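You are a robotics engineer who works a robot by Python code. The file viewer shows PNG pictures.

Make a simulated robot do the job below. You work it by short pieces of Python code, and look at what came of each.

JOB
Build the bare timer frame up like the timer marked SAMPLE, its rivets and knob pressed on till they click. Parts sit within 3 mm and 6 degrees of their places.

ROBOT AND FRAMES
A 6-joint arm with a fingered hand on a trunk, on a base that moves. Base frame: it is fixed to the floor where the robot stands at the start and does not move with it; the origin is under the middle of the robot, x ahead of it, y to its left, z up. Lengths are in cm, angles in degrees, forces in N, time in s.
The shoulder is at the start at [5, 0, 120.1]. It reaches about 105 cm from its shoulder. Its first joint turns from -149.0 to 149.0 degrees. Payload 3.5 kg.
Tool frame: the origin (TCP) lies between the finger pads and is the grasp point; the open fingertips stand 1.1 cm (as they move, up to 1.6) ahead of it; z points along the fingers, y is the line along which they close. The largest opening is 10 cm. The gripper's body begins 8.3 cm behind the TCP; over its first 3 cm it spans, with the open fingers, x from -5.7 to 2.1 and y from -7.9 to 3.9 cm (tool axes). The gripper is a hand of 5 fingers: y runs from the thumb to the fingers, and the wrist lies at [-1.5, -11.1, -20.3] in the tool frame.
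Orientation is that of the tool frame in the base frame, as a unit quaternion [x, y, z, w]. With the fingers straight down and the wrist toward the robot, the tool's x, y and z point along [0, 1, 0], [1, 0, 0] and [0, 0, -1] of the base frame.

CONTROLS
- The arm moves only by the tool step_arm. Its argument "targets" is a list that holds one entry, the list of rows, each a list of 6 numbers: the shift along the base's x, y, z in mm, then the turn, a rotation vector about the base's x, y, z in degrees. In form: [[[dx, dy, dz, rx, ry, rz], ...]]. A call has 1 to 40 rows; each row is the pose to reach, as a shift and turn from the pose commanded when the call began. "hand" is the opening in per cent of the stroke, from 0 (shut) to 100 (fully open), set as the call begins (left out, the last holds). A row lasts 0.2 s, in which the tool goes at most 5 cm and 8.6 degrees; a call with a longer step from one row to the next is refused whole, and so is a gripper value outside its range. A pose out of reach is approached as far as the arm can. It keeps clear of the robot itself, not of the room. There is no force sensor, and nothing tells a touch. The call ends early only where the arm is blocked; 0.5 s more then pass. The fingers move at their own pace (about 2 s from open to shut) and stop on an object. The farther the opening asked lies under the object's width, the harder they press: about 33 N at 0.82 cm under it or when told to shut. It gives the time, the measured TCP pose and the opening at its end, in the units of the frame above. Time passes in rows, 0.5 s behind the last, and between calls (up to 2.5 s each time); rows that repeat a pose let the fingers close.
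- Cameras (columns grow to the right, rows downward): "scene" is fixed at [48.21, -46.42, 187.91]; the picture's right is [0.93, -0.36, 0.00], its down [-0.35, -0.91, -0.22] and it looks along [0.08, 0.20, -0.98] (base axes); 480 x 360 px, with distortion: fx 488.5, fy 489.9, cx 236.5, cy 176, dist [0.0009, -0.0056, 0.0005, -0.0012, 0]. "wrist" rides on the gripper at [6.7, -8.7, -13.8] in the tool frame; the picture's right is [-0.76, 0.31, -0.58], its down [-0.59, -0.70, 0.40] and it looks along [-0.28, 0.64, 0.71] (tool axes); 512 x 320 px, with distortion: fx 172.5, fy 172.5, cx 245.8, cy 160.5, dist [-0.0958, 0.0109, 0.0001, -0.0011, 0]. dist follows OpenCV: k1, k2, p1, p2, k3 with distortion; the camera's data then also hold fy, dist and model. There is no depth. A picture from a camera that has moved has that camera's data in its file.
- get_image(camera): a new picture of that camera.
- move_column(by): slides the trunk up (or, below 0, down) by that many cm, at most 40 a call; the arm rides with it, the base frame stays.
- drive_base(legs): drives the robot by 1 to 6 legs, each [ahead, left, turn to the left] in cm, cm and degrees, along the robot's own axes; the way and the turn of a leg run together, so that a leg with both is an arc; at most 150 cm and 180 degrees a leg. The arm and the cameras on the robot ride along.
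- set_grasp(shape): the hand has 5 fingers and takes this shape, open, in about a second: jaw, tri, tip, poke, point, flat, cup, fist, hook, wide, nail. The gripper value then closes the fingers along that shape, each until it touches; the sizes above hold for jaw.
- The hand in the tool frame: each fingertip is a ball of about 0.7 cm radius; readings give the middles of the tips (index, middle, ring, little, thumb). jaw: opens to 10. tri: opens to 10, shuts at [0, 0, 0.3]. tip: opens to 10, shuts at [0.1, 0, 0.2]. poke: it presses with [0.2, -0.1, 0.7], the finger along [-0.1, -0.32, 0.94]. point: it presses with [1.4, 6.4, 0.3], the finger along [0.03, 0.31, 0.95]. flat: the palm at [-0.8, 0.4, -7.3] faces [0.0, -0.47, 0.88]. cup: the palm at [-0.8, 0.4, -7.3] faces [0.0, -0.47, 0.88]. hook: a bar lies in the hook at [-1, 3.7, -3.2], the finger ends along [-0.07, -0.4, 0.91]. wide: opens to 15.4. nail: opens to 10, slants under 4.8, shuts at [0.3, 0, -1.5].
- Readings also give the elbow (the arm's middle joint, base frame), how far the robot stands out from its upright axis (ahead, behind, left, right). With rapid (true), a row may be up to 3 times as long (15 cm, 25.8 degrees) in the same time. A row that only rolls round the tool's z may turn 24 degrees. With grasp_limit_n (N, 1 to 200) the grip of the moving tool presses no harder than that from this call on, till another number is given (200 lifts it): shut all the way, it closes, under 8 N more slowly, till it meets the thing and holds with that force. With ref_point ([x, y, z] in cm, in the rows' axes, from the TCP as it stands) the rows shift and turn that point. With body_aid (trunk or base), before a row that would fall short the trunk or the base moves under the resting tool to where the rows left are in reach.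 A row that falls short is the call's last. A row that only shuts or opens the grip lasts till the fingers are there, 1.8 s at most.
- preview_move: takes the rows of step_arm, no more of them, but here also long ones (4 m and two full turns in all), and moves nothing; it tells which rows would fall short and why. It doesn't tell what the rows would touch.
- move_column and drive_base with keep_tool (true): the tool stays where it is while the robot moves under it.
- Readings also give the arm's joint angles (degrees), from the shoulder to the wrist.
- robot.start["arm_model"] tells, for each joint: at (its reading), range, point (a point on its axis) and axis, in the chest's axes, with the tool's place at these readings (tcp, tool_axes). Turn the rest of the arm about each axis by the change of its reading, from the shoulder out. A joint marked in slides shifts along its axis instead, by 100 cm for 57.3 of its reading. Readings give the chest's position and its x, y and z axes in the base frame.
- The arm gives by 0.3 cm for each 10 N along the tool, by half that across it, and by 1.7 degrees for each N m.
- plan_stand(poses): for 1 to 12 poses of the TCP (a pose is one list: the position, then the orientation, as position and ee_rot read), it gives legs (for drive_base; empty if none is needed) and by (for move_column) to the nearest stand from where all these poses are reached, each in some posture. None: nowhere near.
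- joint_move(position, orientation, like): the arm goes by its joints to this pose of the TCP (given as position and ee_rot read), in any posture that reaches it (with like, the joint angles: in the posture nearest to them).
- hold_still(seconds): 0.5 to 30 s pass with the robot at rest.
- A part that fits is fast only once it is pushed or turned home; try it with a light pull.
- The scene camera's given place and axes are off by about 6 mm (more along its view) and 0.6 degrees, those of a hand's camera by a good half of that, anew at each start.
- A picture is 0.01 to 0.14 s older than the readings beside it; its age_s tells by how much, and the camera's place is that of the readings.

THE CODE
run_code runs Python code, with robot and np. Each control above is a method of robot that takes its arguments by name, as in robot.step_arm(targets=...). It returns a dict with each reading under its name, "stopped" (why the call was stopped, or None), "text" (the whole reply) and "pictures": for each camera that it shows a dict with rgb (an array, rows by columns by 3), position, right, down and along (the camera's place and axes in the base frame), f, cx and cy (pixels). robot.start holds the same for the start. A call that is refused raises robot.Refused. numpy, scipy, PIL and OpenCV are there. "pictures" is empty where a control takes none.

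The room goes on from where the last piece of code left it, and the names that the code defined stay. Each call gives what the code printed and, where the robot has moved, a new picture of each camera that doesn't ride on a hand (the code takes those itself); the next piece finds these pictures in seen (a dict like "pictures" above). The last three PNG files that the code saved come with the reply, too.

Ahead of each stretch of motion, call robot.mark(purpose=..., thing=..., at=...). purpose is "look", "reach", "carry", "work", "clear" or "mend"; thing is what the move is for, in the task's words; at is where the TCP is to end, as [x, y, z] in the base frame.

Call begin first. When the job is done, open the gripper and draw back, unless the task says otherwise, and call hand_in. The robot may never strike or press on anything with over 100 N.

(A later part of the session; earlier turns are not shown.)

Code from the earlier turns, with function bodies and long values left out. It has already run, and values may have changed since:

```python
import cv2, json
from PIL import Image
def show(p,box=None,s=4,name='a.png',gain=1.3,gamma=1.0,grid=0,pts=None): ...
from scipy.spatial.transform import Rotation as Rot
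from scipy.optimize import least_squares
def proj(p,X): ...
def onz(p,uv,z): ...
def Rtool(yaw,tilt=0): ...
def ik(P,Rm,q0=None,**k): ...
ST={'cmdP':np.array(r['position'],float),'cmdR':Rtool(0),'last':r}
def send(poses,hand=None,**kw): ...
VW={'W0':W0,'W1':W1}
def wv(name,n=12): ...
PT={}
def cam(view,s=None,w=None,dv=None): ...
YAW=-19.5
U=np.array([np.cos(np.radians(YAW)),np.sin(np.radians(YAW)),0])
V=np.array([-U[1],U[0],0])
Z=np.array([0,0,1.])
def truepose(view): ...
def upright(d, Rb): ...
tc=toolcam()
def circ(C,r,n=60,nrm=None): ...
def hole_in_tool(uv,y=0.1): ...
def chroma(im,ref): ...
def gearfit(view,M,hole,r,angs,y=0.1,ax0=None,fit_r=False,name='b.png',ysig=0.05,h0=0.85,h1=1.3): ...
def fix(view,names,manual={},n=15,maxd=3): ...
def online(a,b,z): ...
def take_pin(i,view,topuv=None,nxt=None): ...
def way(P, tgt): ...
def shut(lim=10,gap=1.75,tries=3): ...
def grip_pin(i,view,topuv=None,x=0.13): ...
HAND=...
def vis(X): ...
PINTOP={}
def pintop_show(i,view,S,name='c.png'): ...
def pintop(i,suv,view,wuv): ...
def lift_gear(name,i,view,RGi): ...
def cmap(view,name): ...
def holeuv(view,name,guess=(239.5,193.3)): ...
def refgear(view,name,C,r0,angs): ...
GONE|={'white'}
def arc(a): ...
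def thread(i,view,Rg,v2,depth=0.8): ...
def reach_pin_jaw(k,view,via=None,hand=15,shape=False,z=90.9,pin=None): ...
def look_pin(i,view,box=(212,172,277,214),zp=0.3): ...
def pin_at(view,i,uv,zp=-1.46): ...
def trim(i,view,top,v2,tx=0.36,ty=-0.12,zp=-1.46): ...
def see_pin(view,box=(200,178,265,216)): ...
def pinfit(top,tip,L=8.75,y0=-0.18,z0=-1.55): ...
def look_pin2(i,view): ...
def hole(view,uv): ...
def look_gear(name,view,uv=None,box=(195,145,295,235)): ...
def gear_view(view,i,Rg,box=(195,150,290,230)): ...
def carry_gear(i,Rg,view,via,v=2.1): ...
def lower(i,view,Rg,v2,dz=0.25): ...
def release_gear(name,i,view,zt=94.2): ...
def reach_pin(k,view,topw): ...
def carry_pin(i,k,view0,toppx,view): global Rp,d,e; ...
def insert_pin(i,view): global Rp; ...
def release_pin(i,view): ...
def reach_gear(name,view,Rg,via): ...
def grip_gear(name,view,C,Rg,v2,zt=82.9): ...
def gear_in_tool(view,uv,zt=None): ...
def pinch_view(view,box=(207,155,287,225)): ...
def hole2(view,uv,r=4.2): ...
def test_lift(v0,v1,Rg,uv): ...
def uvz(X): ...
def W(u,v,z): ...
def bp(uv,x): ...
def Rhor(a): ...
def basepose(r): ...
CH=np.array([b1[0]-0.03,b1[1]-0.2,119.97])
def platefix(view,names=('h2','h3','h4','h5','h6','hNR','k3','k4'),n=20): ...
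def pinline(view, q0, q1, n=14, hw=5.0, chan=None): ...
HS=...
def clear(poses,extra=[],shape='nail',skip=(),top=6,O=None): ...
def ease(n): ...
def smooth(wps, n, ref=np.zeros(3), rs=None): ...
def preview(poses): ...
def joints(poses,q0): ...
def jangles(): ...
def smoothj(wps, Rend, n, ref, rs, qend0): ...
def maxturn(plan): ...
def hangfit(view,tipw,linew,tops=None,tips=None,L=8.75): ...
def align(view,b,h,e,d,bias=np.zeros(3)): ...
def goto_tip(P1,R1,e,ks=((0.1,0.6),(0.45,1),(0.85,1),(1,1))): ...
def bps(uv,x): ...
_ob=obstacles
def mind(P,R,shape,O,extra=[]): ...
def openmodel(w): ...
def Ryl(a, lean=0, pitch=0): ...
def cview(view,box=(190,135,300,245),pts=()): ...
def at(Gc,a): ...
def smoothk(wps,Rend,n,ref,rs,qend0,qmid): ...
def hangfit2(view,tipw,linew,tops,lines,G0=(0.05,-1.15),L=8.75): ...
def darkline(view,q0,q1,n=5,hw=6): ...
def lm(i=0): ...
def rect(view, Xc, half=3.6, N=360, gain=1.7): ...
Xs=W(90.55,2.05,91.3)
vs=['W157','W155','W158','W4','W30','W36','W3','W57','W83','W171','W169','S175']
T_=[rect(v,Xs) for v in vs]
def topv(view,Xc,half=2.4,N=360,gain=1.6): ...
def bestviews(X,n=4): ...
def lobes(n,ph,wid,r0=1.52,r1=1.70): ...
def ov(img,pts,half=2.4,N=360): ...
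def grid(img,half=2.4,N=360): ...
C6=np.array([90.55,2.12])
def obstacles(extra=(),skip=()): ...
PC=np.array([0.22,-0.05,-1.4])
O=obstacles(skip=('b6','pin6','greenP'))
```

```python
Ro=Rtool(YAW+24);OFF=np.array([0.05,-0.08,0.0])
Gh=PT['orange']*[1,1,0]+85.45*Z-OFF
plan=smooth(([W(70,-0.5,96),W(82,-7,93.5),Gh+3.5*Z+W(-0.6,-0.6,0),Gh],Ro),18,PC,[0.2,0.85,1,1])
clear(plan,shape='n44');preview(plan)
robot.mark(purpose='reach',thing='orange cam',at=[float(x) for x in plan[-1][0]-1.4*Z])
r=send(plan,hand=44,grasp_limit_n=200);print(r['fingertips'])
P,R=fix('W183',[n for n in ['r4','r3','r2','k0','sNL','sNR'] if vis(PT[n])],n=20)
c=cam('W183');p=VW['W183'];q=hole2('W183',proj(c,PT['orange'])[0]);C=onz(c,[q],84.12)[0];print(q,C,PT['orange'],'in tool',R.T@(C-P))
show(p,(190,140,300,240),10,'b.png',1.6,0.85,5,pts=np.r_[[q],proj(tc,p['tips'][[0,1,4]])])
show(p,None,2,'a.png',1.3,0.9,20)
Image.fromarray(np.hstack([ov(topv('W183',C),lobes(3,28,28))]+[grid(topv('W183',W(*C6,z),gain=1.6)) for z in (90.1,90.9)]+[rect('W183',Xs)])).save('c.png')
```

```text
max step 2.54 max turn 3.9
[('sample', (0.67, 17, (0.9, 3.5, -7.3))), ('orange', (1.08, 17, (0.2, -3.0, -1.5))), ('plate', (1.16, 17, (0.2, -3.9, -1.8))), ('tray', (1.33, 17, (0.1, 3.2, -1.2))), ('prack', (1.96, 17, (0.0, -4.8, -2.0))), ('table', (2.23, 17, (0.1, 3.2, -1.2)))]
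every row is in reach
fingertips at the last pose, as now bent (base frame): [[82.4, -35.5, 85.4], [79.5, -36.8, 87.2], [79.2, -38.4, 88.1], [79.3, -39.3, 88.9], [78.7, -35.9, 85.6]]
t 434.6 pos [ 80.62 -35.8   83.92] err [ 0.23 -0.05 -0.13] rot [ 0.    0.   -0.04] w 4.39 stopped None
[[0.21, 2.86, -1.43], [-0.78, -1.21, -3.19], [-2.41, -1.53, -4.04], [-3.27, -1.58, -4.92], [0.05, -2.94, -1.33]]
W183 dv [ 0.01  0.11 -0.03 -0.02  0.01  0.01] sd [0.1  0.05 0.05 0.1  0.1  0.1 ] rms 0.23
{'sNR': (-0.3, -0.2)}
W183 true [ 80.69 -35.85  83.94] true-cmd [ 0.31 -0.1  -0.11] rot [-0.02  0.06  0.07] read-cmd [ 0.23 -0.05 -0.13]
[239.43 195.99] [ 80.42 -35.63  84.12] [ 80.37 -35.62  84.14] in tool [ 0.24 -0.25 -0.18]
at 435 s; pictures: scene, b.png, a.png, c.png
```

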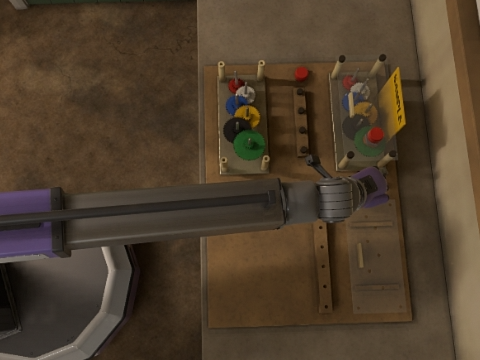

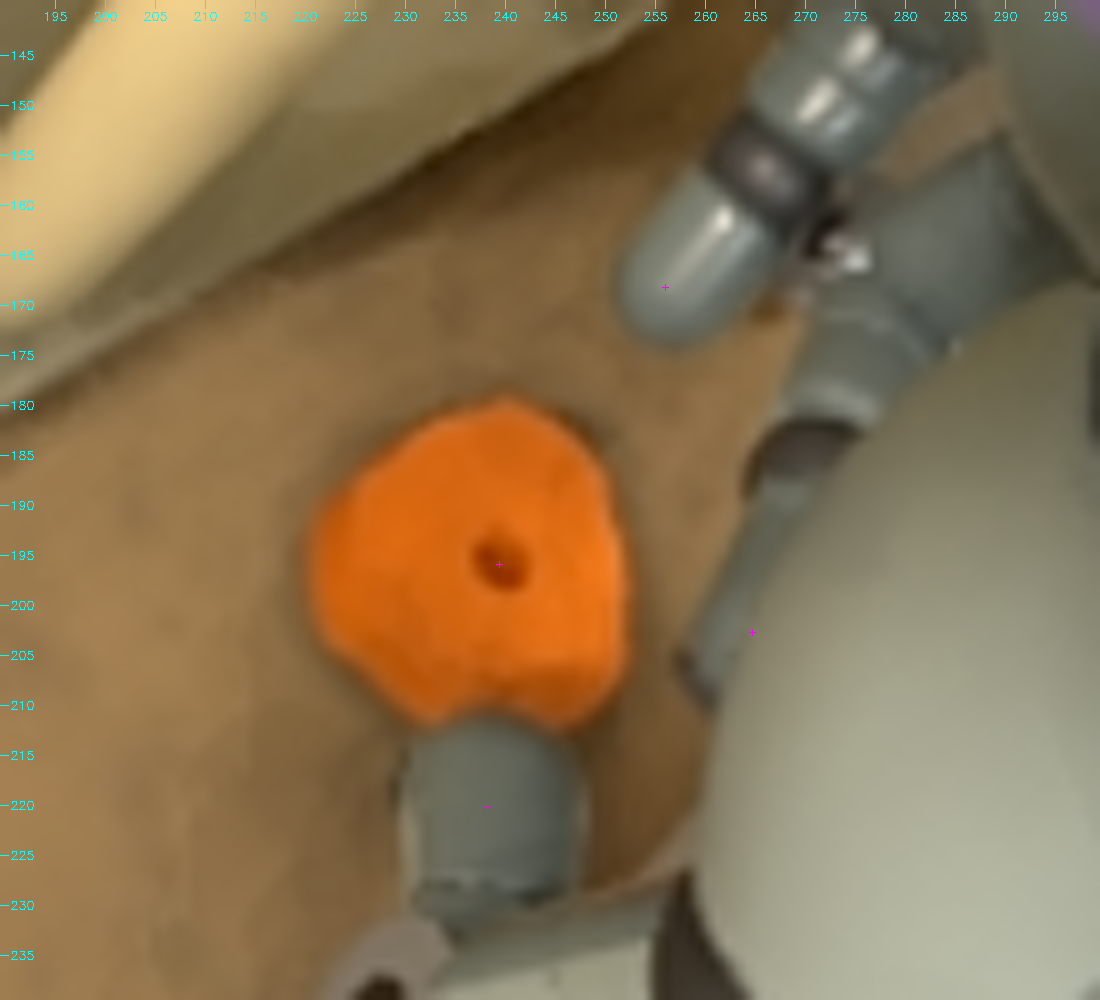

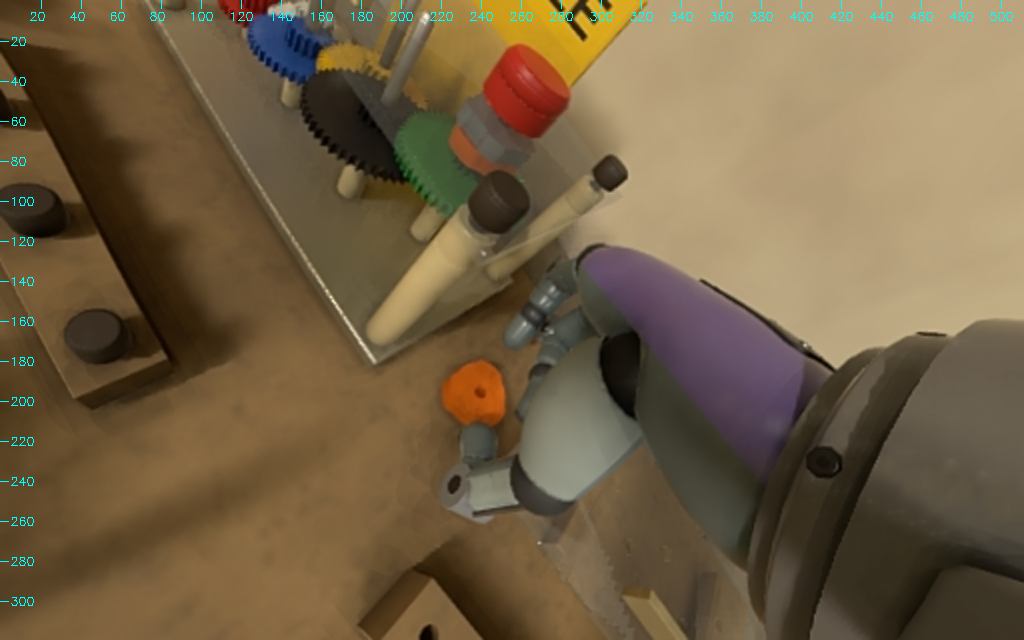

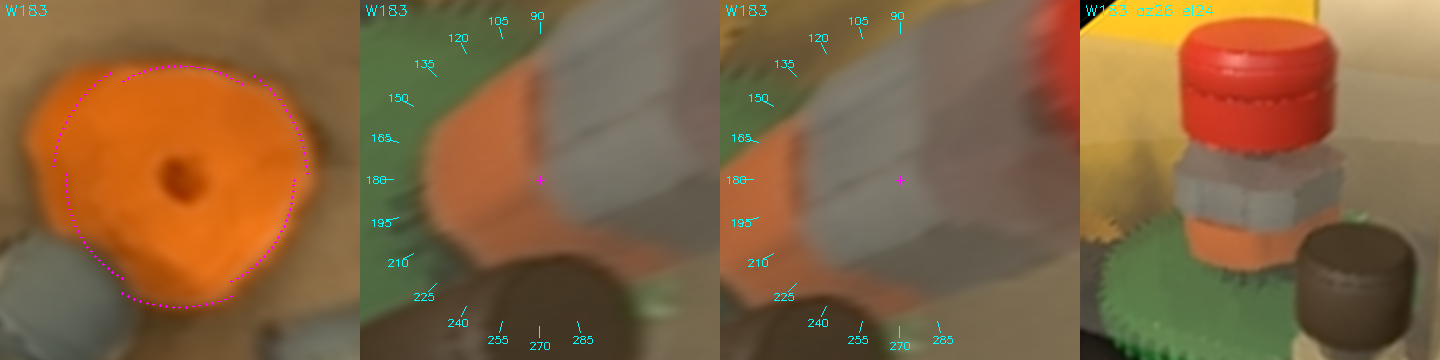

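```python
Pg=ST['cmdP']+Ro@np.array([0.02,-0.14,0]);Pg[2]=82.66
r=send([(Pg+h*Z,Ro) for h in (1.1,0.55,0.15,0)]);print(r['fingertips'])
p=wv('W184',20);q=hole2('W184',(247,191.5));print(q,gear_in_tool('W184',q,-1.45))
Cq=gear_in_tool('W184',q,-1.45)
if abs(Cq[0]-0.24)<0.15 and abs(Cq[1]+0.12)<0.25:
    r=send([(Pg,Ro)]*5,hand=0,grasp_limit_n=5);print(r['fingertips']);wv('W185',20)
    q0=hole2('W185',q);print(q0);ft=np.array(r['fingertips'])
    if ft[0,1]-ft[4,1]>3.5 and np.linalg.norm(q0-q)<2.5:
        robot.mark(purpose='carry',thing='orange cam',at=[float(x) for x in PT['b6']+1.0*Z])
        test_lift('W185','W186',Ro,q0)
    else: show(VW['W185'],(207,155,287,225),13,'b.png',1.6,0.85,5)
else: show(p,(207,155,287,225),13,'b.png',1.6,0.85,5,pts=[q])
```

```text
t 435.8 pos [ 80.38 -35.99  82.68] err [ 0.13 -0.25  0.02] rot [ 0.    0.   -0.04] w 4.39 stopped None
[[0.21, 2.86, -1.43], [-0.78, -1.21, -3.19], [-2.41, -1.53, -4.04], [-3.27, -1.58, -4.92], [0.05, -2.94, -1.33]]
[248.51 190.81] [ 0.15  0.   -1.45]
t 437.4 pos [ 80.38 -35.99  82.63] err [ 0.13 -0.25 -0.03] rot [ 0.01 -0.16 -0.04] w 2.8 stopped None
[[0.3, 2.11, -1.47], [-0.81, -1.57, -3.97], [-2.33, -1.8, -4.71], [-3.2, -1.76, -5.63], [0.21, -2.24, -1.56]]
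[248.81 191.21]
t 438.8 pos [ 80.48 -35.89  84.68] err [ 0.23 -0.15 -0.18] rot [ 0.    0.   -0.04] w 2.66 stopped None
[[0.2, 2.07, -1.43], [-0.69, -1.56, -4.59], [-2.27, -1.86, -5.21], [-3.23, -1.73, -5.99], [0.36, -2.2, -1.55]]
[248.81 191.21] [ 0.19 -0.12 -1.61]
[247.56 192.36] [ 0.13 -0.12 -1.33]
at 439 s; pictures: scene, b.png
```

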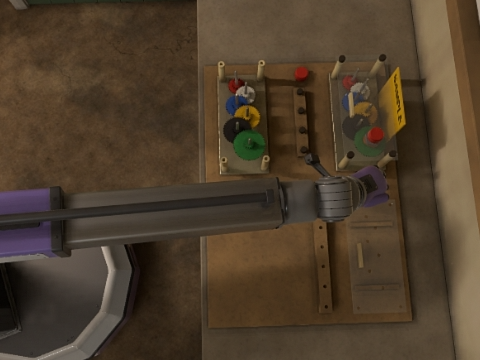

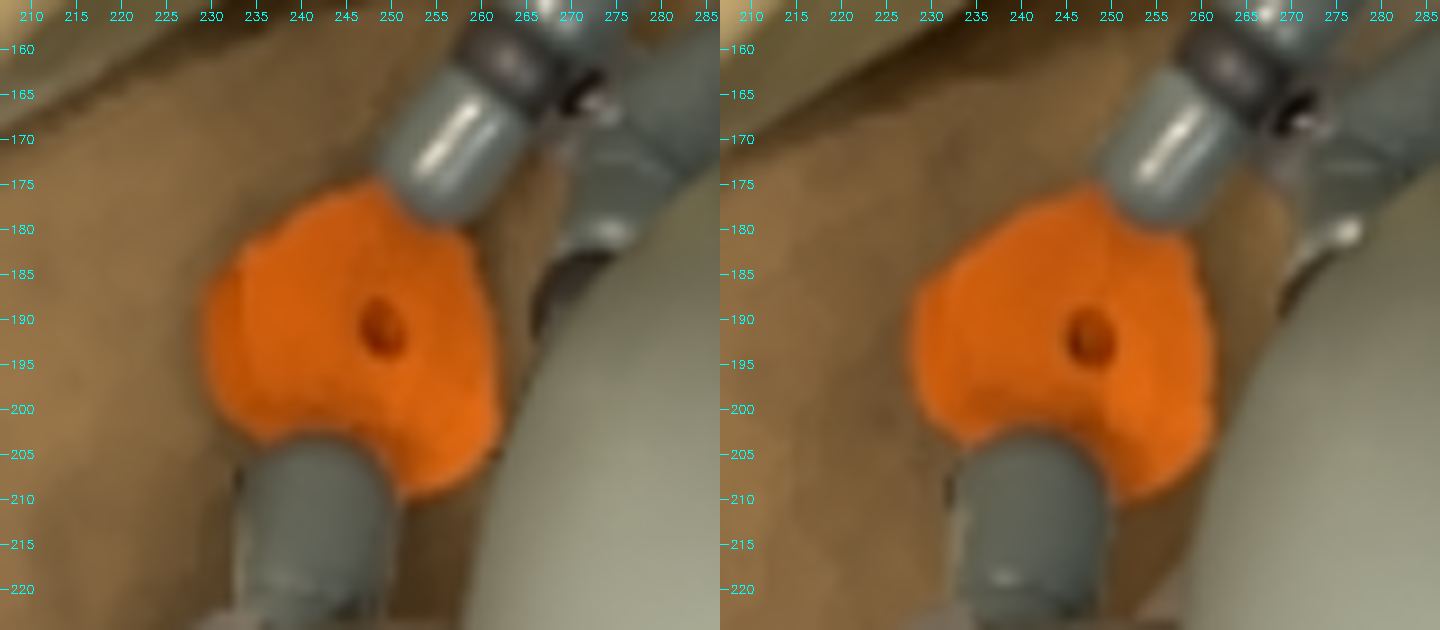

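```python
def camshape(n,rb,rl,wid,ramp=8):
    a=np.arange(0,360,3.);dd=np.abs((a+180/n)%(360/n)-180/n);rr=np.interp(dd,[0,wid-ramp/2,wid+ramp/2,180/n],[rl,rl,rb+0.02,rb]);return np.c_[rr*np.cos(np.radians(a)),rr*np.sin(np.radians(a))]
def cam_pose(a):
    # a: top-face centre in the tool (3), tilt about x, y, and lobe angle from the tool's y toward x
    Rr=Rot.from_euler('xy',a[3:5],degrees=True).as_matrix();t=np.radians(a[5]);e1=Rr@np.array([np.sin(t),np.cos(t),0]);e3=Rr@np.array([0,0,1.]);e2=np.cross(e1,e3);return np.array(a[:3]),e1,e2,e3
BOX=(215,165,275,220);SS=8
def render(a,shape,h=0.8):
    C,e1,e2,e3=cam_pose(a);T=C+shape[:,:1]*e1+shape[:,1:]*e2;qt=proj(tc,T);qb=proj(tc,T+h*e3)
    M=np.zeros(((BOX[3]-BOX[1])*SS,(BOX[2]-BOX[0])*SS),np.uint8);f=lambda q:np.round(((q-BOX[:2]+0.5)*SS-0.5)*16).astype(np.int32)
    cv2.fillPoly(M,[f(qt)],255,shift=4);cv2.fillPoly(M,[f(qb)],255,shift=4)
    for i in range(0,len(qt)): cv2.fillConvexPoly(M,f(np.array([qt[i-1],qt[i],qb[i],qb[i-1]])),255,shift=4)
    return cv2.GaussianBlur(cv2.resize(M.astype(np.float32)/255,None,fx=1/SS,fy=1/SS,interpolation=cv2.INTER_AREA),(0,0),0.8)
def omask(view):
    im=VW[view]['rgb'][BOX[1]:BOX[3],BOX[0]:BOX[2]];s=(im[...,0]-im[...,2])/(im[...,0]+5);fing=cv2.dilate((s<0.38).astype(np.uint8),np.ones((5,5),np.uint8))
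    return np.clip((s-0.66)/0.28,0,1),1-fing
def fitcam(view,a0,shape,holepx,prior=None,mask=omask,fixshape=True):
    Mo,wt=mask(view)
    def f(a):
        r=[((render(a,shape)-Mo)*wt).ravel()*1.0,(proj(tc,[a[:3]])[0]-holepx)/0.25]
        if prior is not None: r.append((a-prior[0])/prior[1])
        return np.concatenate(r)
    def jac(a):
        f0=f(a);return np.array([(f(a+np.eye(6)[i]*s)-f(a-np.eye(6)[i]*s))/(2*s) for i,s in enumerate([.03,.03,.03,1,1,1.5])]).T
    s=least_squares(f,a0,jac=jac,x_scale=[.05,.05,.05,2,2,2]);print(view,s.x.round(2),'cost',round(s.cost,1));return s.x
def showcam(view,a,shape,h=0.8,gain=1.6):
    C,e1,e2,e3=cam_pose(a);T=C+shape[::2,:1]*e1+shape[::2,1:]*e2
    return show(VW[view],BOX,11,'b.png',gain,0.85,5,pts=np.r_[proj(tc,T),proj(tc,T+h*e3)[::2],proj(tc,circ(C,0.3,12,e3))])
for wid in (22,26,30):
    SO=camshape(3,1.5,1.74,wid);a185=fitcam('W185',[0.2,-0.1,-1.5,0,0,4],SO,hole2('W185',(248.8,191.2)),prior=(np.array([0.2,-0.1,-1.48,0,0,0]),np.array([9,9,0.05,0.5,0.5,99])))
SO=camshape(3,1.5,1.74,26);a185=fitcam('W185',[0.2,-0.1,-1.5,0,0,4],SO,hole2('W185',(248.8,191.2)),prior=(np.array([0.2,-0.1,-1.48,0,0,0]),np.array([9,9,0.05,0.5,0.5,99])))
a186=fitcam('W186',a185+[0,0,0.2,0,-10,0],SO,hole2('W186',(247.6,192.3)),prior=(a185,np.array([9,0.06,9,9,99,4])))
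Image.fromarray(np.hstack([showcam('W185',a185,SO),showcam('W186',a186,SO)])).save('b.png');print(cam_pose(a186)[3])
```

```text
W185 [ 0.1  -0.01 -1.47  0.02  0.03 -0.36] cost 7.9
W185 [ 0.09 -0.01 -1.46  0.03  0.04 -0.33] cost 8.0
W185 [ 0.09 -0.   -1.45  0.06  0.05  1.02] cost 9.0
W185 [ 0.09 -0.01 -1.46  0.03  0.04 -0.33] cost 8.0
W186 [ 0.02  0.02 -1.13 -4.49 -6.07 -1.82] cost 9.7
[-0.11  0.08  0.99]
at 439 s; pictures: b.png
```

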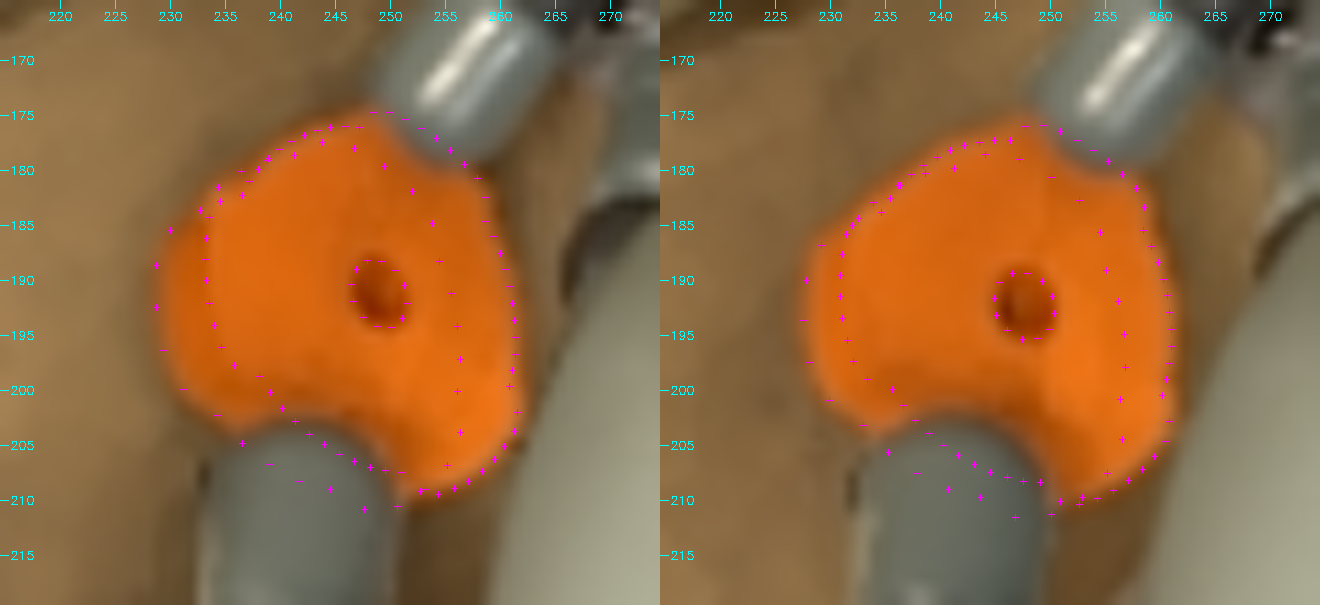

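```python
wv('W187',25);print(hole2('W186',(247.6,192.3)),hole2('W187',(247.6,192.3)))
a187=fitcam('W187',a186,SO,hole2('W187',(247.6,192.3)),prior=(a185,np.array([9,0.06,9,9,99,4])))
D_=VW['W187']['rgb']-VW['W186']['rgb']*VW['W187']['rgb'].mean()/VW['W186']['rgb'].mean()
Image.fromarray(np.hstack([showcam('W187',a187,SO),show(np.abs(D_)*8,BOX,11,'b.png',1,1,5)])).save('b.png')
```

```text
[247.56 192.35] [247.55 192.35]
W187 [ 0.02  0.02 -1.13 -4.49 -6.07 -1.82] cost 9.7
at 439 s; pictures: b.png
```

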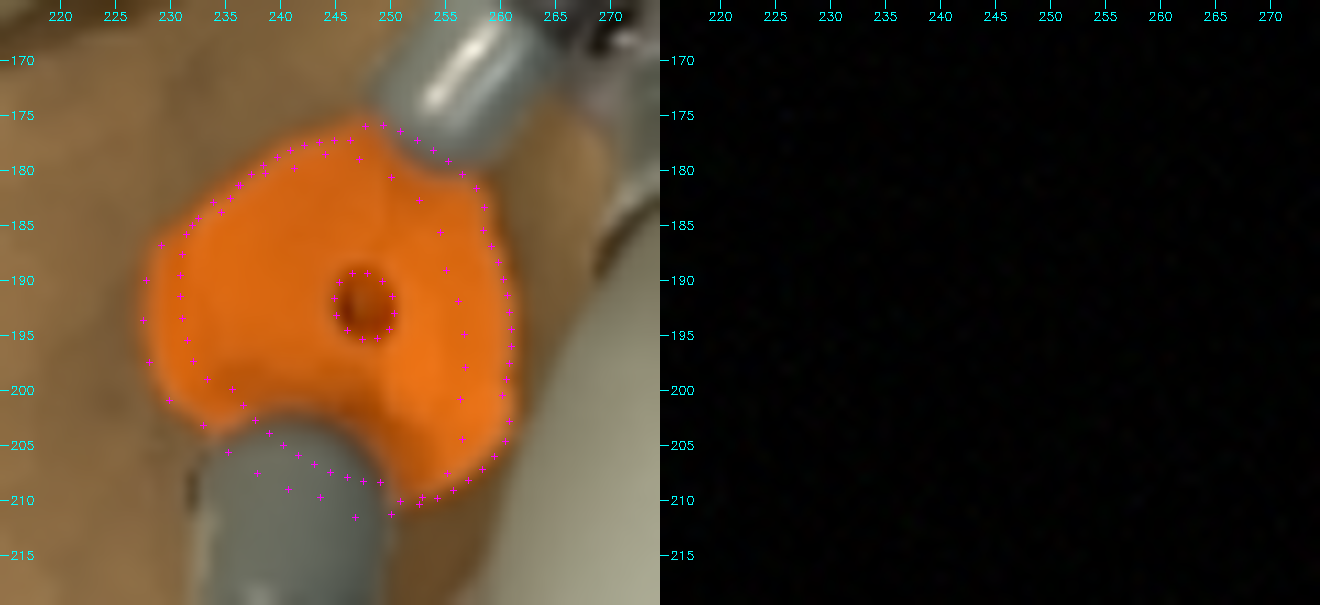

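```python
GONE.add('orange')
C0=cam_pose(a186)[0];B0=ST['cmdP']+ST['cmdR']@C0
R2=Rtool(YAW+36)
plan=smooth(([B0+W(-3,0,1.2),W(77,-6.0,89.5)],R2),9,C0,[0.3,1])
clear(plan,[(C0+[0,0,0.4],1.8)],shape='n30',O={k:v for k,v in obstacles().items() if k not in('tray','table')})
r=send(plan);print(r['fingertips'])
wv('W188',25);q=hole2('W188',(247.6,192.3));print(q)
a188=fitcam('W188',a186,SO,q,prior=(a185,np.array([9,0.06,9,9,99,4])))
Image.fromarray(np.hstack([showcam('W186',a186,SO),showcam('W188',a188,SO)])).save('b.png')
```

```text
max step 2.06 max turn 2.2
[('sample', (0.31, 4, (0.7, 3.9, -5.4))), ('plate', (1.19, 0, (0.0, 0.0, -0.7))), ('prack', (1.55, 2, (0.0, -4.2, -2.0))), ('sknob', (4.22, 0, (0.9, 3.5, -7.3))), ('gray', (5.47, 8, (0.0, 0.0, -0.7))), ('rrack', (5.86, 8, (0.0, 0.0, -0.7)))]
t 441.3 pos [ 70.86 -31.65  88.33] err [ 0.29 -0.27 -0.04] rot [ 0.14  0.18 -0.08] w 2.7 stopped None
[[0.2, 2.07, -1.43], [-0.69, -1.56, -4.59], [-2.27, -1.86, -5.21], [-3.23, -1.73, -5.99], [0.36, -2.2, -1.55]]
[247.85 192.02]
W188 [ 0.02  0.03 -1.18 -1.99 -2.62 -0.99] cost 10.9
at 441 s; pictures: scene, b.png
```

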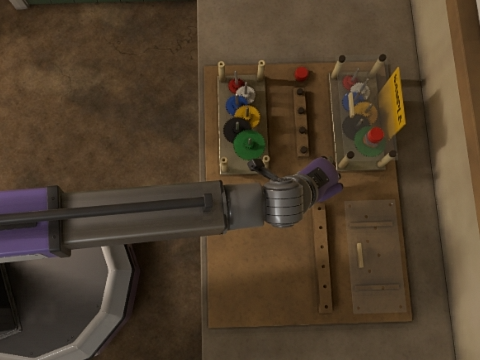

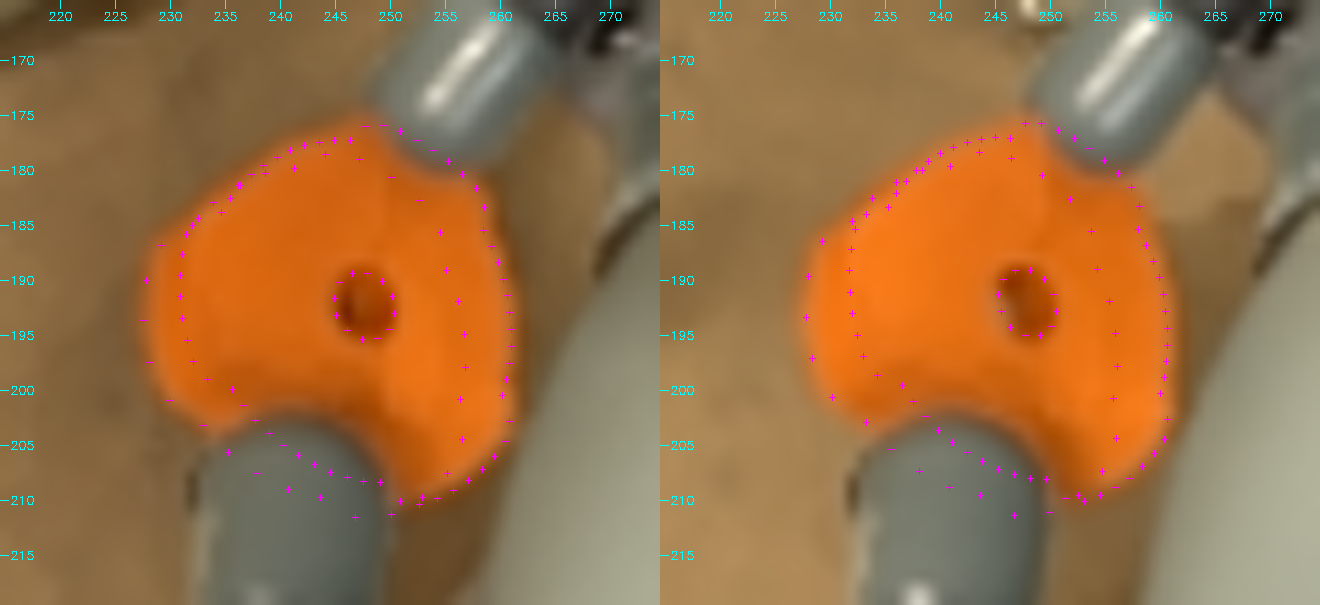

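```python
top=hole_in_tool((247.75,192.15),-0.04);ax=np.array([-0.06,0.04,1]);ax/=np.linalg.norm(ax);bot=top+0.8*ax;print(top,bot)
Rg=upright(ax,Rtool(YAW+58));OFF=np.array([0.2,-0.1,-0.12]);b=PT['b6']
T=PINTOP[5]+0.65*Z-OFF;B0=ST['cmdP']+ST['cmdR']@bot
plan=smooth(([W(72.5,-3.5,93.6),T+W(1.8,-1.0,1.1),T+0.6*Z,T],Rg),14,bot,[0.5,1,1,1])
CAM=[(top+0.4*ax+np.array([np.cos(a)*1.35,np.sin(a)*1.35,0]),0.42) for a in np.linspace(0,2*np.pi,12,endpoint=False)]
clear(plan,CAM,shape='n30')
r=send(plan);print(r['fingertips'])
P,R=fix('W189',lm(),n=20);c=cam('W189')
print('hole-pin',P+R@bot-PINTOP[5]);q=hole2('W189',(247.6,192.3));print(q)
a189=fitcam('W189',a188,SO,q,prior=(a185,np.array([9,0.06,9,9,99,4])))
show(VW['W189'],(195,150,290,230),11,'b.png',1.6,0.85,5,pts=np.r_[proj(c,[PINTOP[5],b+1.4*Z]),proj(tc,top)])
```

```text
[ 0.08 -0.04 -1.26] [ 0.03 -0.01 -0.46]
max step 1.91 max turn 3.3
[('pin6', (0.77, 13, (-1.1, 0.7, -0.9))), ('pin5', (2.16, 13, (1.2, 0.7, -0.9))), ('pNR', (2.32, 6, (1.2, -0.7, -0.9))), ('pNL', (3.26, 13, (0.0, -4.2, -2.0))), ('sample', (3.5, 0, (0.6, 4.1, -3.8))), ('greenP', (3.62, 13, (-1.1, 0.7, -0.9)))]
t 444.3 pos [ 61.77 -19.98  93.35] err [ 0.15 -0.28 -0.01] rot [-0.3  -0.06 -0.24] w 2.69 stopped None
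[[0.2, 2.07, -1.43], [-0.69, -1.56, -4.59], [-2.27, -1.86, -5.21], [-3.13, -1.73, -6.13], [0.31, -2.26, -1.56]]
W189 dv [-0.11 -0.   -0.02  0.07  0.01 -0.01] sd [0.02 0.02 0.04 0.09 0.09 0.06] rms 0.18
{'pFL': (-0.1, -0.2), 'pFR': (0.2, 0.3), 'pNL': (0.0, 0.1), 'sFL': (0.2, -0.2), 'sFR': (0.1, 0.1), 'gray': (-0.2, -0.2), 'r1': (-0.1, 0.0)}
W189 true [ 61.82 -19.82  93.34] true-cmd [ 0.19 -0.12 -0.02] rot [-0.12  0.03 -0.04] read-cmd [ 0.15 -0.28 -0.01]
hole-pin [-0.01 -0.02  0.75]
[247.88 191.84]
W189 [ 0.09 -0.   -1.27 -6.41  1.09  0.17] cost 42.2
at 444 s; pictures: scene, b.png
```

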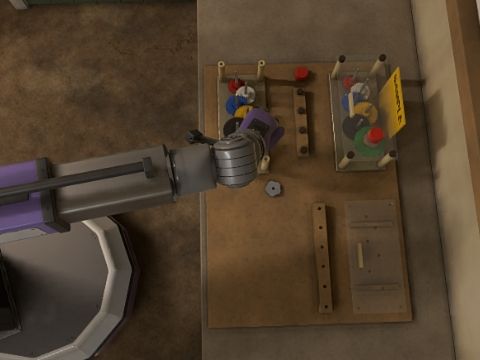

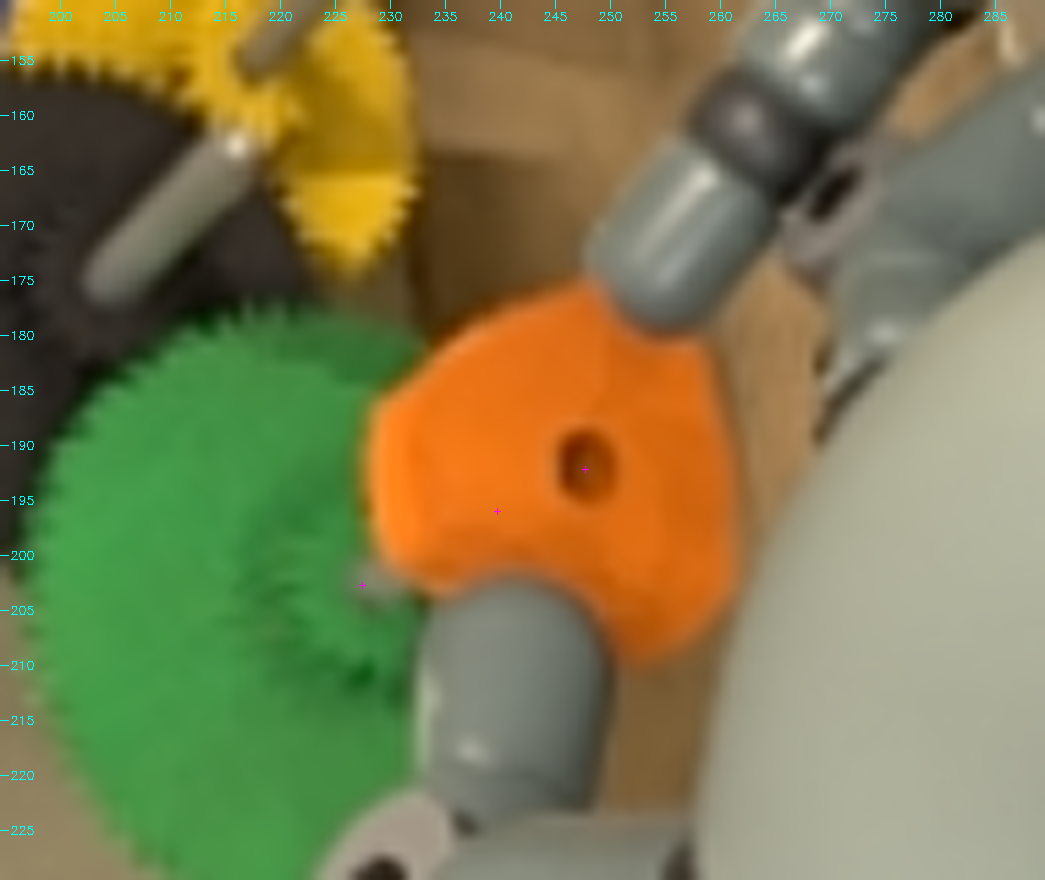

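```python
def thread2(view,v2,depth,i=5,gain=1.6):
    P,R=truepose(view);off=P+R@bot-PINTOP[i];print('off',off);P0=ST['cmdP']-off*[1,1,0];h=off[2];Rr=ST['cmdR']
    r=send([(P0-k*Z,Rr) for k in (0.08,h*0.65,h+0.05,h+0.35,h+depth)]);print(r['fingertips'])
    P,R=fix(v2,lm(),n=20);c=cam(v2);print('hole-pin',P+R@bot-PINTOP[i])
    show(VW[v2],(205,155,290,230),12,'b.png',gain,0.85,5,pts=np.r_[proj(c,[PINTOP[i]]),proj(tc,top)])
thread2('W189','W190',0.8)
```

```text
off [-0.01 -0.02  0.75]
t 445.6 pos [ 61.86 -19.83  91.9 ] err [ 0.23 -0.15  0.09] rot [-0.3  -0.06 -0.24] w 2.7 stopped None
[[0.2, 2.07, -1.43], [-0.69, -1.56, -4.59], [-2.27, -1.86, -5.21], [-3.13, -1.73, -6.13], [0.31, -2.26, -1.56]]
W190 dv [-0.05  0.02 -0.04  0.02  0.01  0.06] sd [0.02 0.02 0.04 0.08 0.09 0.06] rms 0.27
{'pFL': (-0.1, -0.4), 'pFR': (-0.4, 0.5), 'pNL': (0.2, 0.1), 'sFL': (0.2, -0.3), 'sFR': (0.3, -0.2), 'gray': (-0.2, -0.1), 'r1': (0.3, 0.3)}
W190 true [ 61.88 -19.78  91.77] true-cmd [ 0.25 -0.11 -0.04] rot [-0.09  0.08 -0.03] read-cmd [ 0.23 -0.15  0.09]
hole-pin [ 0.06  0.01 -0.82]
at 446 s; pictures: scene, b.png
```

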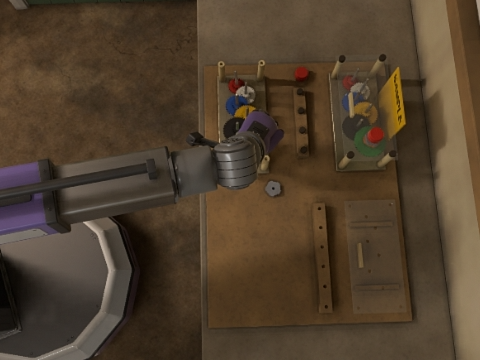

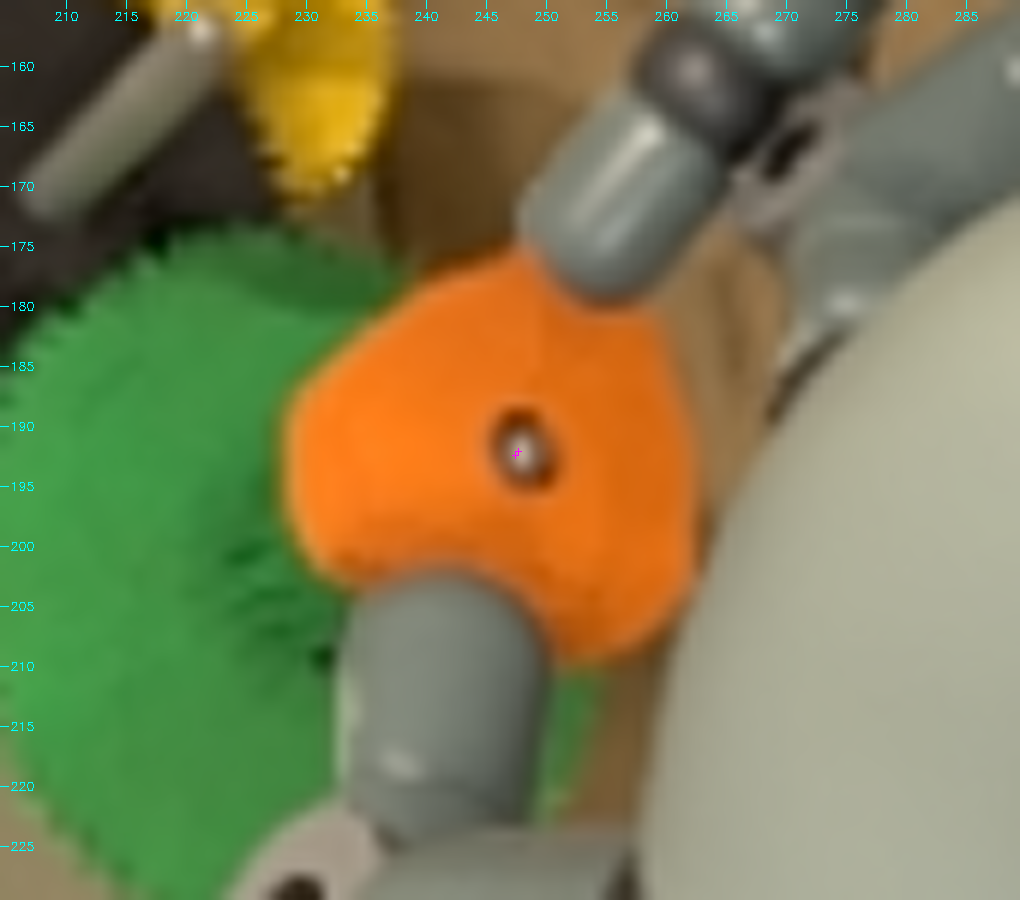

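```python
P,R=truepose('W190');dz=(P+R@bot)[2]-90.2;P0=ST['cmdP']+np.array([-0.05,0,0]);Rr=ST['cmdR']
r=send([(P0-k*dz*Z,Rr) for k in (0.15,0.5,0.82,0.96,1)]);print(r['fingertips'])
P,R=fix('W191',lm(),n=15);print('bottom z',(P+R@bot)[2]);c=cam('W191')
a_=show(VW['W191'],(205,155,290,230),8,'b.png',1.6,0.85,5,pts=np.r_[proj(c,[PINTOP[5]]),proj(tc,top)])
P1=ST['cmdP'].copy()
robot.mark(purpose='clear',thing='orange cam',at=[float(x) for x in P1+3.8*Z])
r=send([(P1+h*Z,Rr) for h in (0,0,0.15,0.9,2.2,3.3,3.8)],hand=44,grasp_limit_n=200);print(r['fingertips'])
fix('W192',lm(),n=15);c=cam('W192')
b_=show(VW['W192'],(190,160,275,235),8,'b.png',1.6,0.85,5,pts=proj(c,[PINTOP[5],b*[1,1,0]+90.92*Z]))
Image.fromarray(np.hstack([a_,b_])).save('b.png')
Image.fromarray(np.hstack([grid(ov(topv('W192',b*[1,1,0]+90.92*Z),lobes(3,58,26)))])).save('c.png')
```

```text
t 447.0 pos [ 61.84 -20.    89.75] err [ 0.26 -0.32 -0.03] rot [-0.3  -0.06 -0.24] w 2.65 stopped None
[[0.25, 2.12, -1.44], [-0.69, -1.56, -4.59], [-2.27, -1.86, -5.21], [-3.13, -1.73, -6.13], [0.16, -2.07, -1.54]]
W191 dv [-0.04  0.15 -0.09  0.15  0.02 -0.07] sd [0.02 0.02 0.04 0.11 0.09 0.07] rms 0.72
{'pFL': (-0.3, -0.3), 'pFR': (2.3, 0.6), 'pNL': (-0.0, 0.0), 'sFL': (-0.3, -0.0), 'sFR': (0.0, -0.1), 'gray': (-0.4, -0.3)}
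W191 true [ 61.82 -19.8   89.71] true-cmd [ 0.25 -0.12 -0.07] rot [-0.09 -0.01 -0.12] read-cmd [ 0.26 -0.32 -0.03]
bottom z 90.16500720121915
t 449.8 pos [ 61.94 -19.7   93.6 ] err [ 0.36 -0.02  0.02] rot [-0.3  -0.06 -0.24] w 4.43 stopped None
[[0.17, 3.01, -1.4], [-0.91, -1.18, -3.25], [-2.27, -1.6, -4.08], [-3.26, -1.64, -4.91], [0.02, -2.93, -1.27]]
W192 dv [ 0.    0.05 -0.11  0.07  0.    0.02] sd [0.02 0.02 0.04 0.09 0.09 0.06] rms 0.22
{'pFL': (-0.0, -0.2), 'pFR': (0.1, 0.4), 'pNL': (0.1, 0.1), 'sFL': (0.0, -0.4), 'sFR': (0.2, -0.1), 'gray': (-0.3, -0.4), 'r1': (-0.1, -0.0)}
W192 true [ 61.86 -19.68  93.48] true-cmd [ 0.28 -0.   -0.1 ] rot [-0.15  0.02 -0.09] read-cmd [ 0.36 -0.02  0.02]
at 450 s; pictures: scene, b.png, c.png
```

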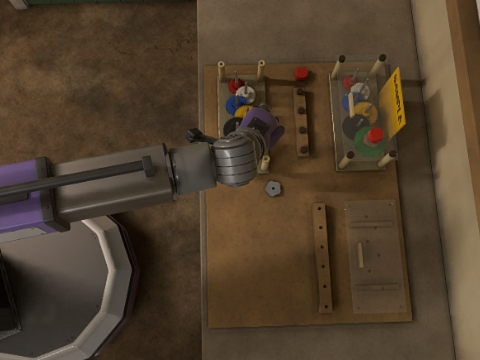

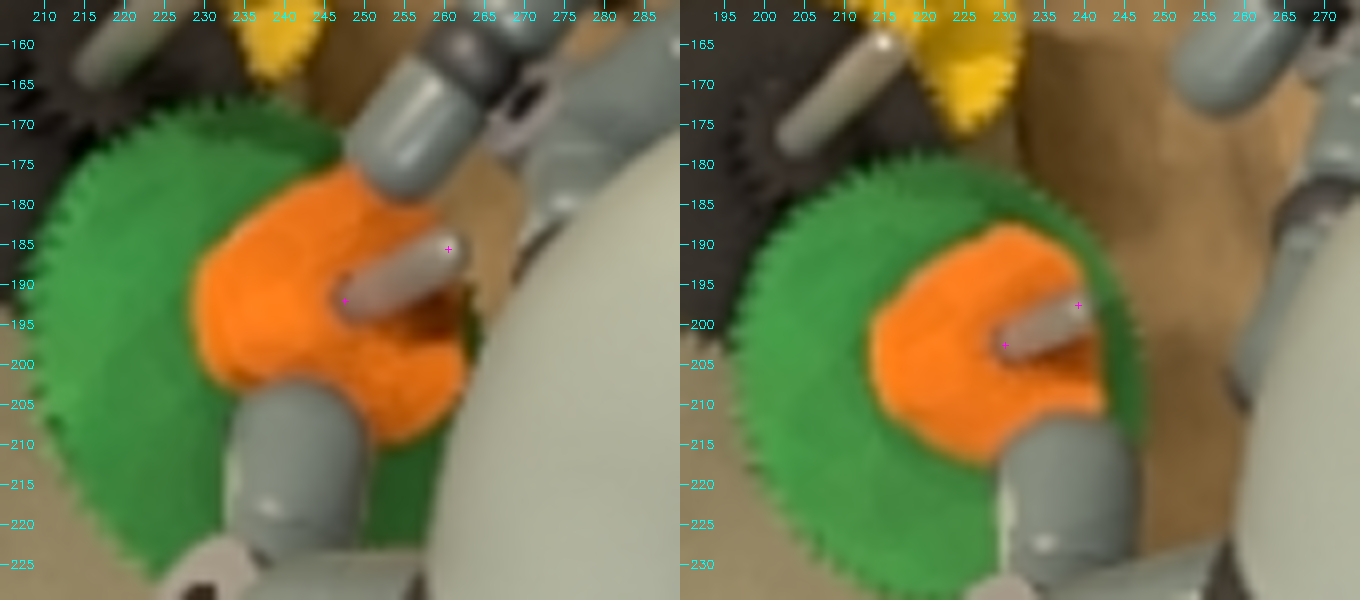

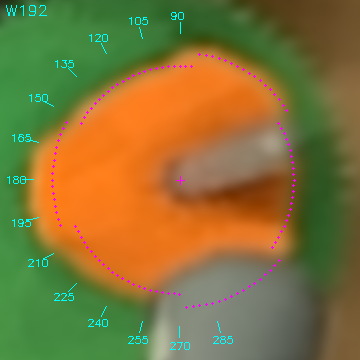

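```python
Ro=Rtool(YAW+33);OFF=np.array([0.18,-0.15,-0.05])
Gh=PT['gray']*[1,1,0]+85.45*Z-OFF
plan=smooth(([W(68.5,-3.5,95.2),W(70.2,-6.7,91.5),Gh+2.2*Z,Gh],Ro),13,PC,[0.55,1,1,1])
clear(plan,shape='n44');preview(plan)
robot.mark(purpose='reach',thing='grey cam',at=[float(x) for x in plan[-1][0]-1.4*Z])
r=send(plan,hand=44,grasp_limit_n=200);print(r['fingertips'])
P,R=fix('W193',[n for n in ['r4','r3','r2','r1','k0','sNL','sNR','sFL','pFR'] if vis(PT[n])],n=20)
c=cam('W193');p=VW['W193'];q=hole2('W193',proj(c,PT['gray'])[0]);C=onz(c,[q],84.12)[0];print(q,C,PT['gray'],'in tool',R.T@(C-P))
show(p,(190,140,300,240),10,'b.png',1.6,0.85,5,pts=np.r_[[q],proj(tc,p['tips'][[0,1,4]])])
```

```text
max step 2.28 max turn 5.3
[('gray', (1.15, 12, (0.1, 3.2, -1.2))), ('tray', (1.38, 12, (0.1, 3.2, -1.2))), ('pNR', (1.85, 12, (0.4, 2.0, -8.3))), ('table', (2.28, 12, (0.1, 3.2, -1.2))), ('pin6', (2.34, 1, (0.1, 3.2, -1.2))), ('base', (3.18, 12, (0.1, 3.2, -1.2)))]
every row is in reach
fingertips at the last pose, as now bent (base frame): [[66.9, -28.8, 85.4], [63.0, -30.8, 87.2], [63.0, -32.2, 88.1], [63.2, -33.2, 88.9], [61.1, -30.2, 85.3]]
t 452.7 pos [ 64.06 -29.57  83.94] err [ 0.32 -0.1  -0.16] rot [-0.18  0.14  0.06] w 4.43 stopped None
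[[0.17, 3.01, -1.4], [-0.91, -1.18, -3.25], [-2.27, -1.6, -4.08], [-3.26, -1.64, -4.91], [0.02, -2.93, -1.27]]
W193 dv [ 0.04  0.07  0.04 -0.01 -0.   -0.  ] sd [0.08 0.05 0.05 0.1  0.1  0.09] rms 0.86
{'r3': (-0.2, -0.4), 'r2': (-0.6, -1.2), 'r1': (0.7, 2.2), 'sNL': (0.3, -0.1), 'sNR': (-0.1, 0.0)}
W193 true [ 64.1  -29.52  83.98] true-cmd [ 0.36 -0.05 -0.12] rot [-0.29  0.06  0.18] read-cmd [ 0.32 -0.1  -0.16]
[240.01 195.91] [ 63.87 -29.4   84.12] [ 63.82 -29.41  84.1 ] in tool [ 0.17 -0.19 -0.14]
at 453 s; pictures: scene, b.png
```

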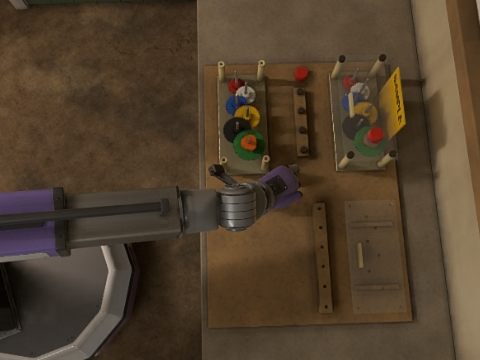

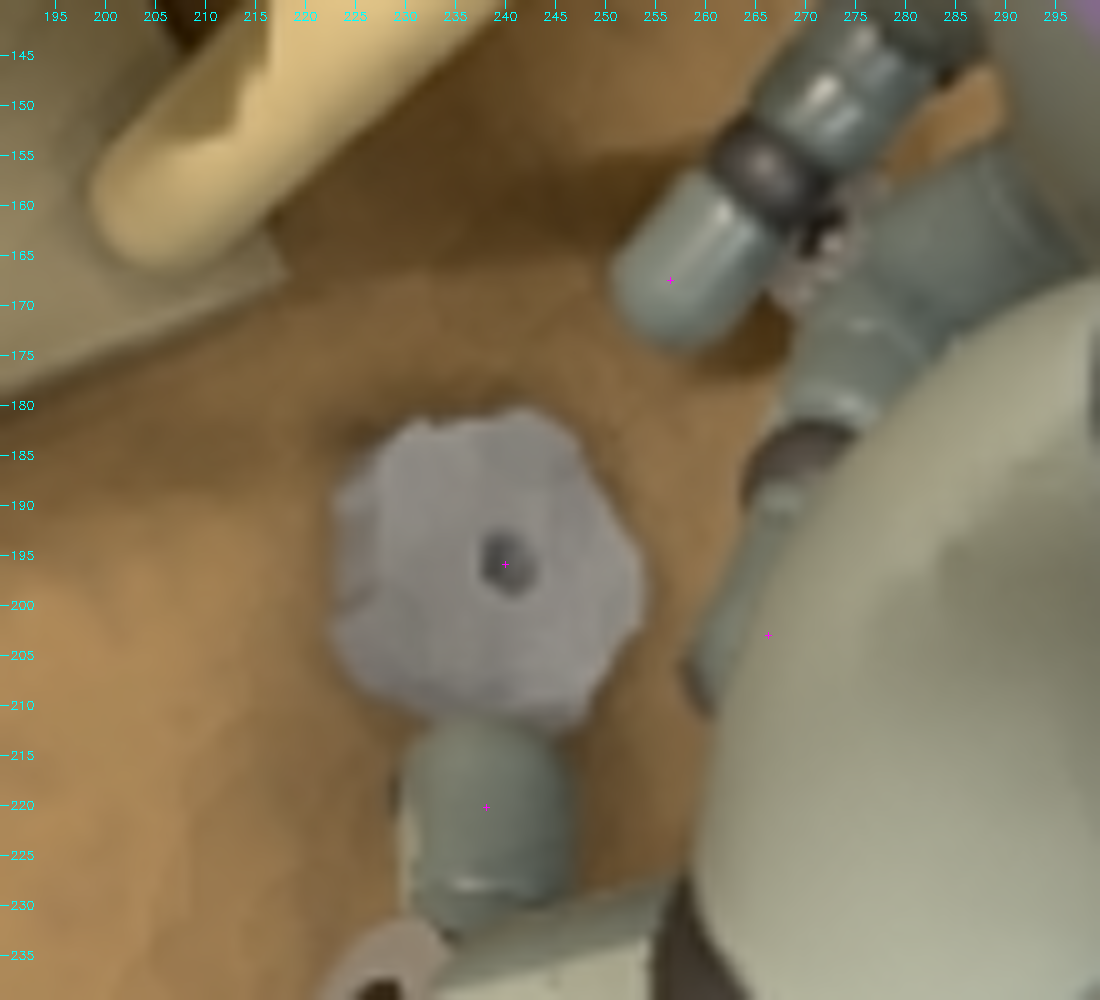

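```python
Pg=ST['cmdP']+Ro@np.array([-0.02,-0.12,0]);Pg[2]=82.66
r=send([(Pg+h*Z,Ro) for h in (1.1,0.55,0.15,0)]);print(r['fingertips'])
p=wv('W194',20);q=hole2('W194',(248,191.2));Cq=gear_in_tool('W194',q,-1.45);print(q,Cq)
if abs(Cq[0]-0.17)<0.13 and abs(Cq[1]+0.05)<0.25:
    r=send([(Pg,Ro)]*5,hand=0,grasp_limit_n=5);print(r['fingertips']);wv('W195',20)
    q0=hole2('W195',q);print(q0);ft=np.array(r['fingertips'])
    if ft[0,1]-ft[4,1]>3.5 and np.linalg.norm(q0-q)<2.5:
        robot.mark(purpose='carry',thing='grey cam',at=[float(x) for x in PT['b6']+1.8*Z])
        test_lift('W195','W196',Ro,q0)
    else: show(VW['W195'],(207,155,287,225),13,'b.png',1.6,0.85,5)
else: show(p,(207,155,287,225),13,'b.png',1.6,0.85,5,pts=[q])
```

```text
t 453.8 pos [ 63.88 -29.72  82.67] err [ 0.25 -0.21  0.01] rot [-0.18  0.14  0.06] w 4.43 stopped None
[[0.17, 3.01, -1.4], [-0.91, -1.18, -3.25], [-2.27, -1.6, -4.08], [-3.26, -1.64, -4.91], [0.02, -2.93, -1.27]]
[248.66 190.78] [ 0.14  0.02 -1.45]
t 455.4 pos [ 63.86 -29.76  82.62] err [ 0.23 -0.25 -0.04] rot [-0.18  0.14  0.06] w 2.77 stopped None
[[0.23, 2.16, -1.37], [-0.75, -1.54, -3.89], [-2.3, -1.82, -4.7], [-3.24, -1.81, -5.57], [0.35, -2.17, -1.52]]
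[248.05 190.57]
t 456.7 pos [ 63.83 -29.68  84.76] err [ 0.2  -0.17 -0.1 ] rot [-0.18  0.14  0.06] w 2.67 stopped None
[[0.11, 2.03, -1.41], [-0.83, -1.48, -4.64], [-2.36, -1.91, -5.2], [-3.23, -1.76, -6.12], [0.25, -2.2, -1.53]]
[248.05 190.57] [ 0.29 -0.12 -1.62]
[246.74 191.41] [ 0.27 -0.12 -1.38]
at 457 s; pictures: scene, b.png
```

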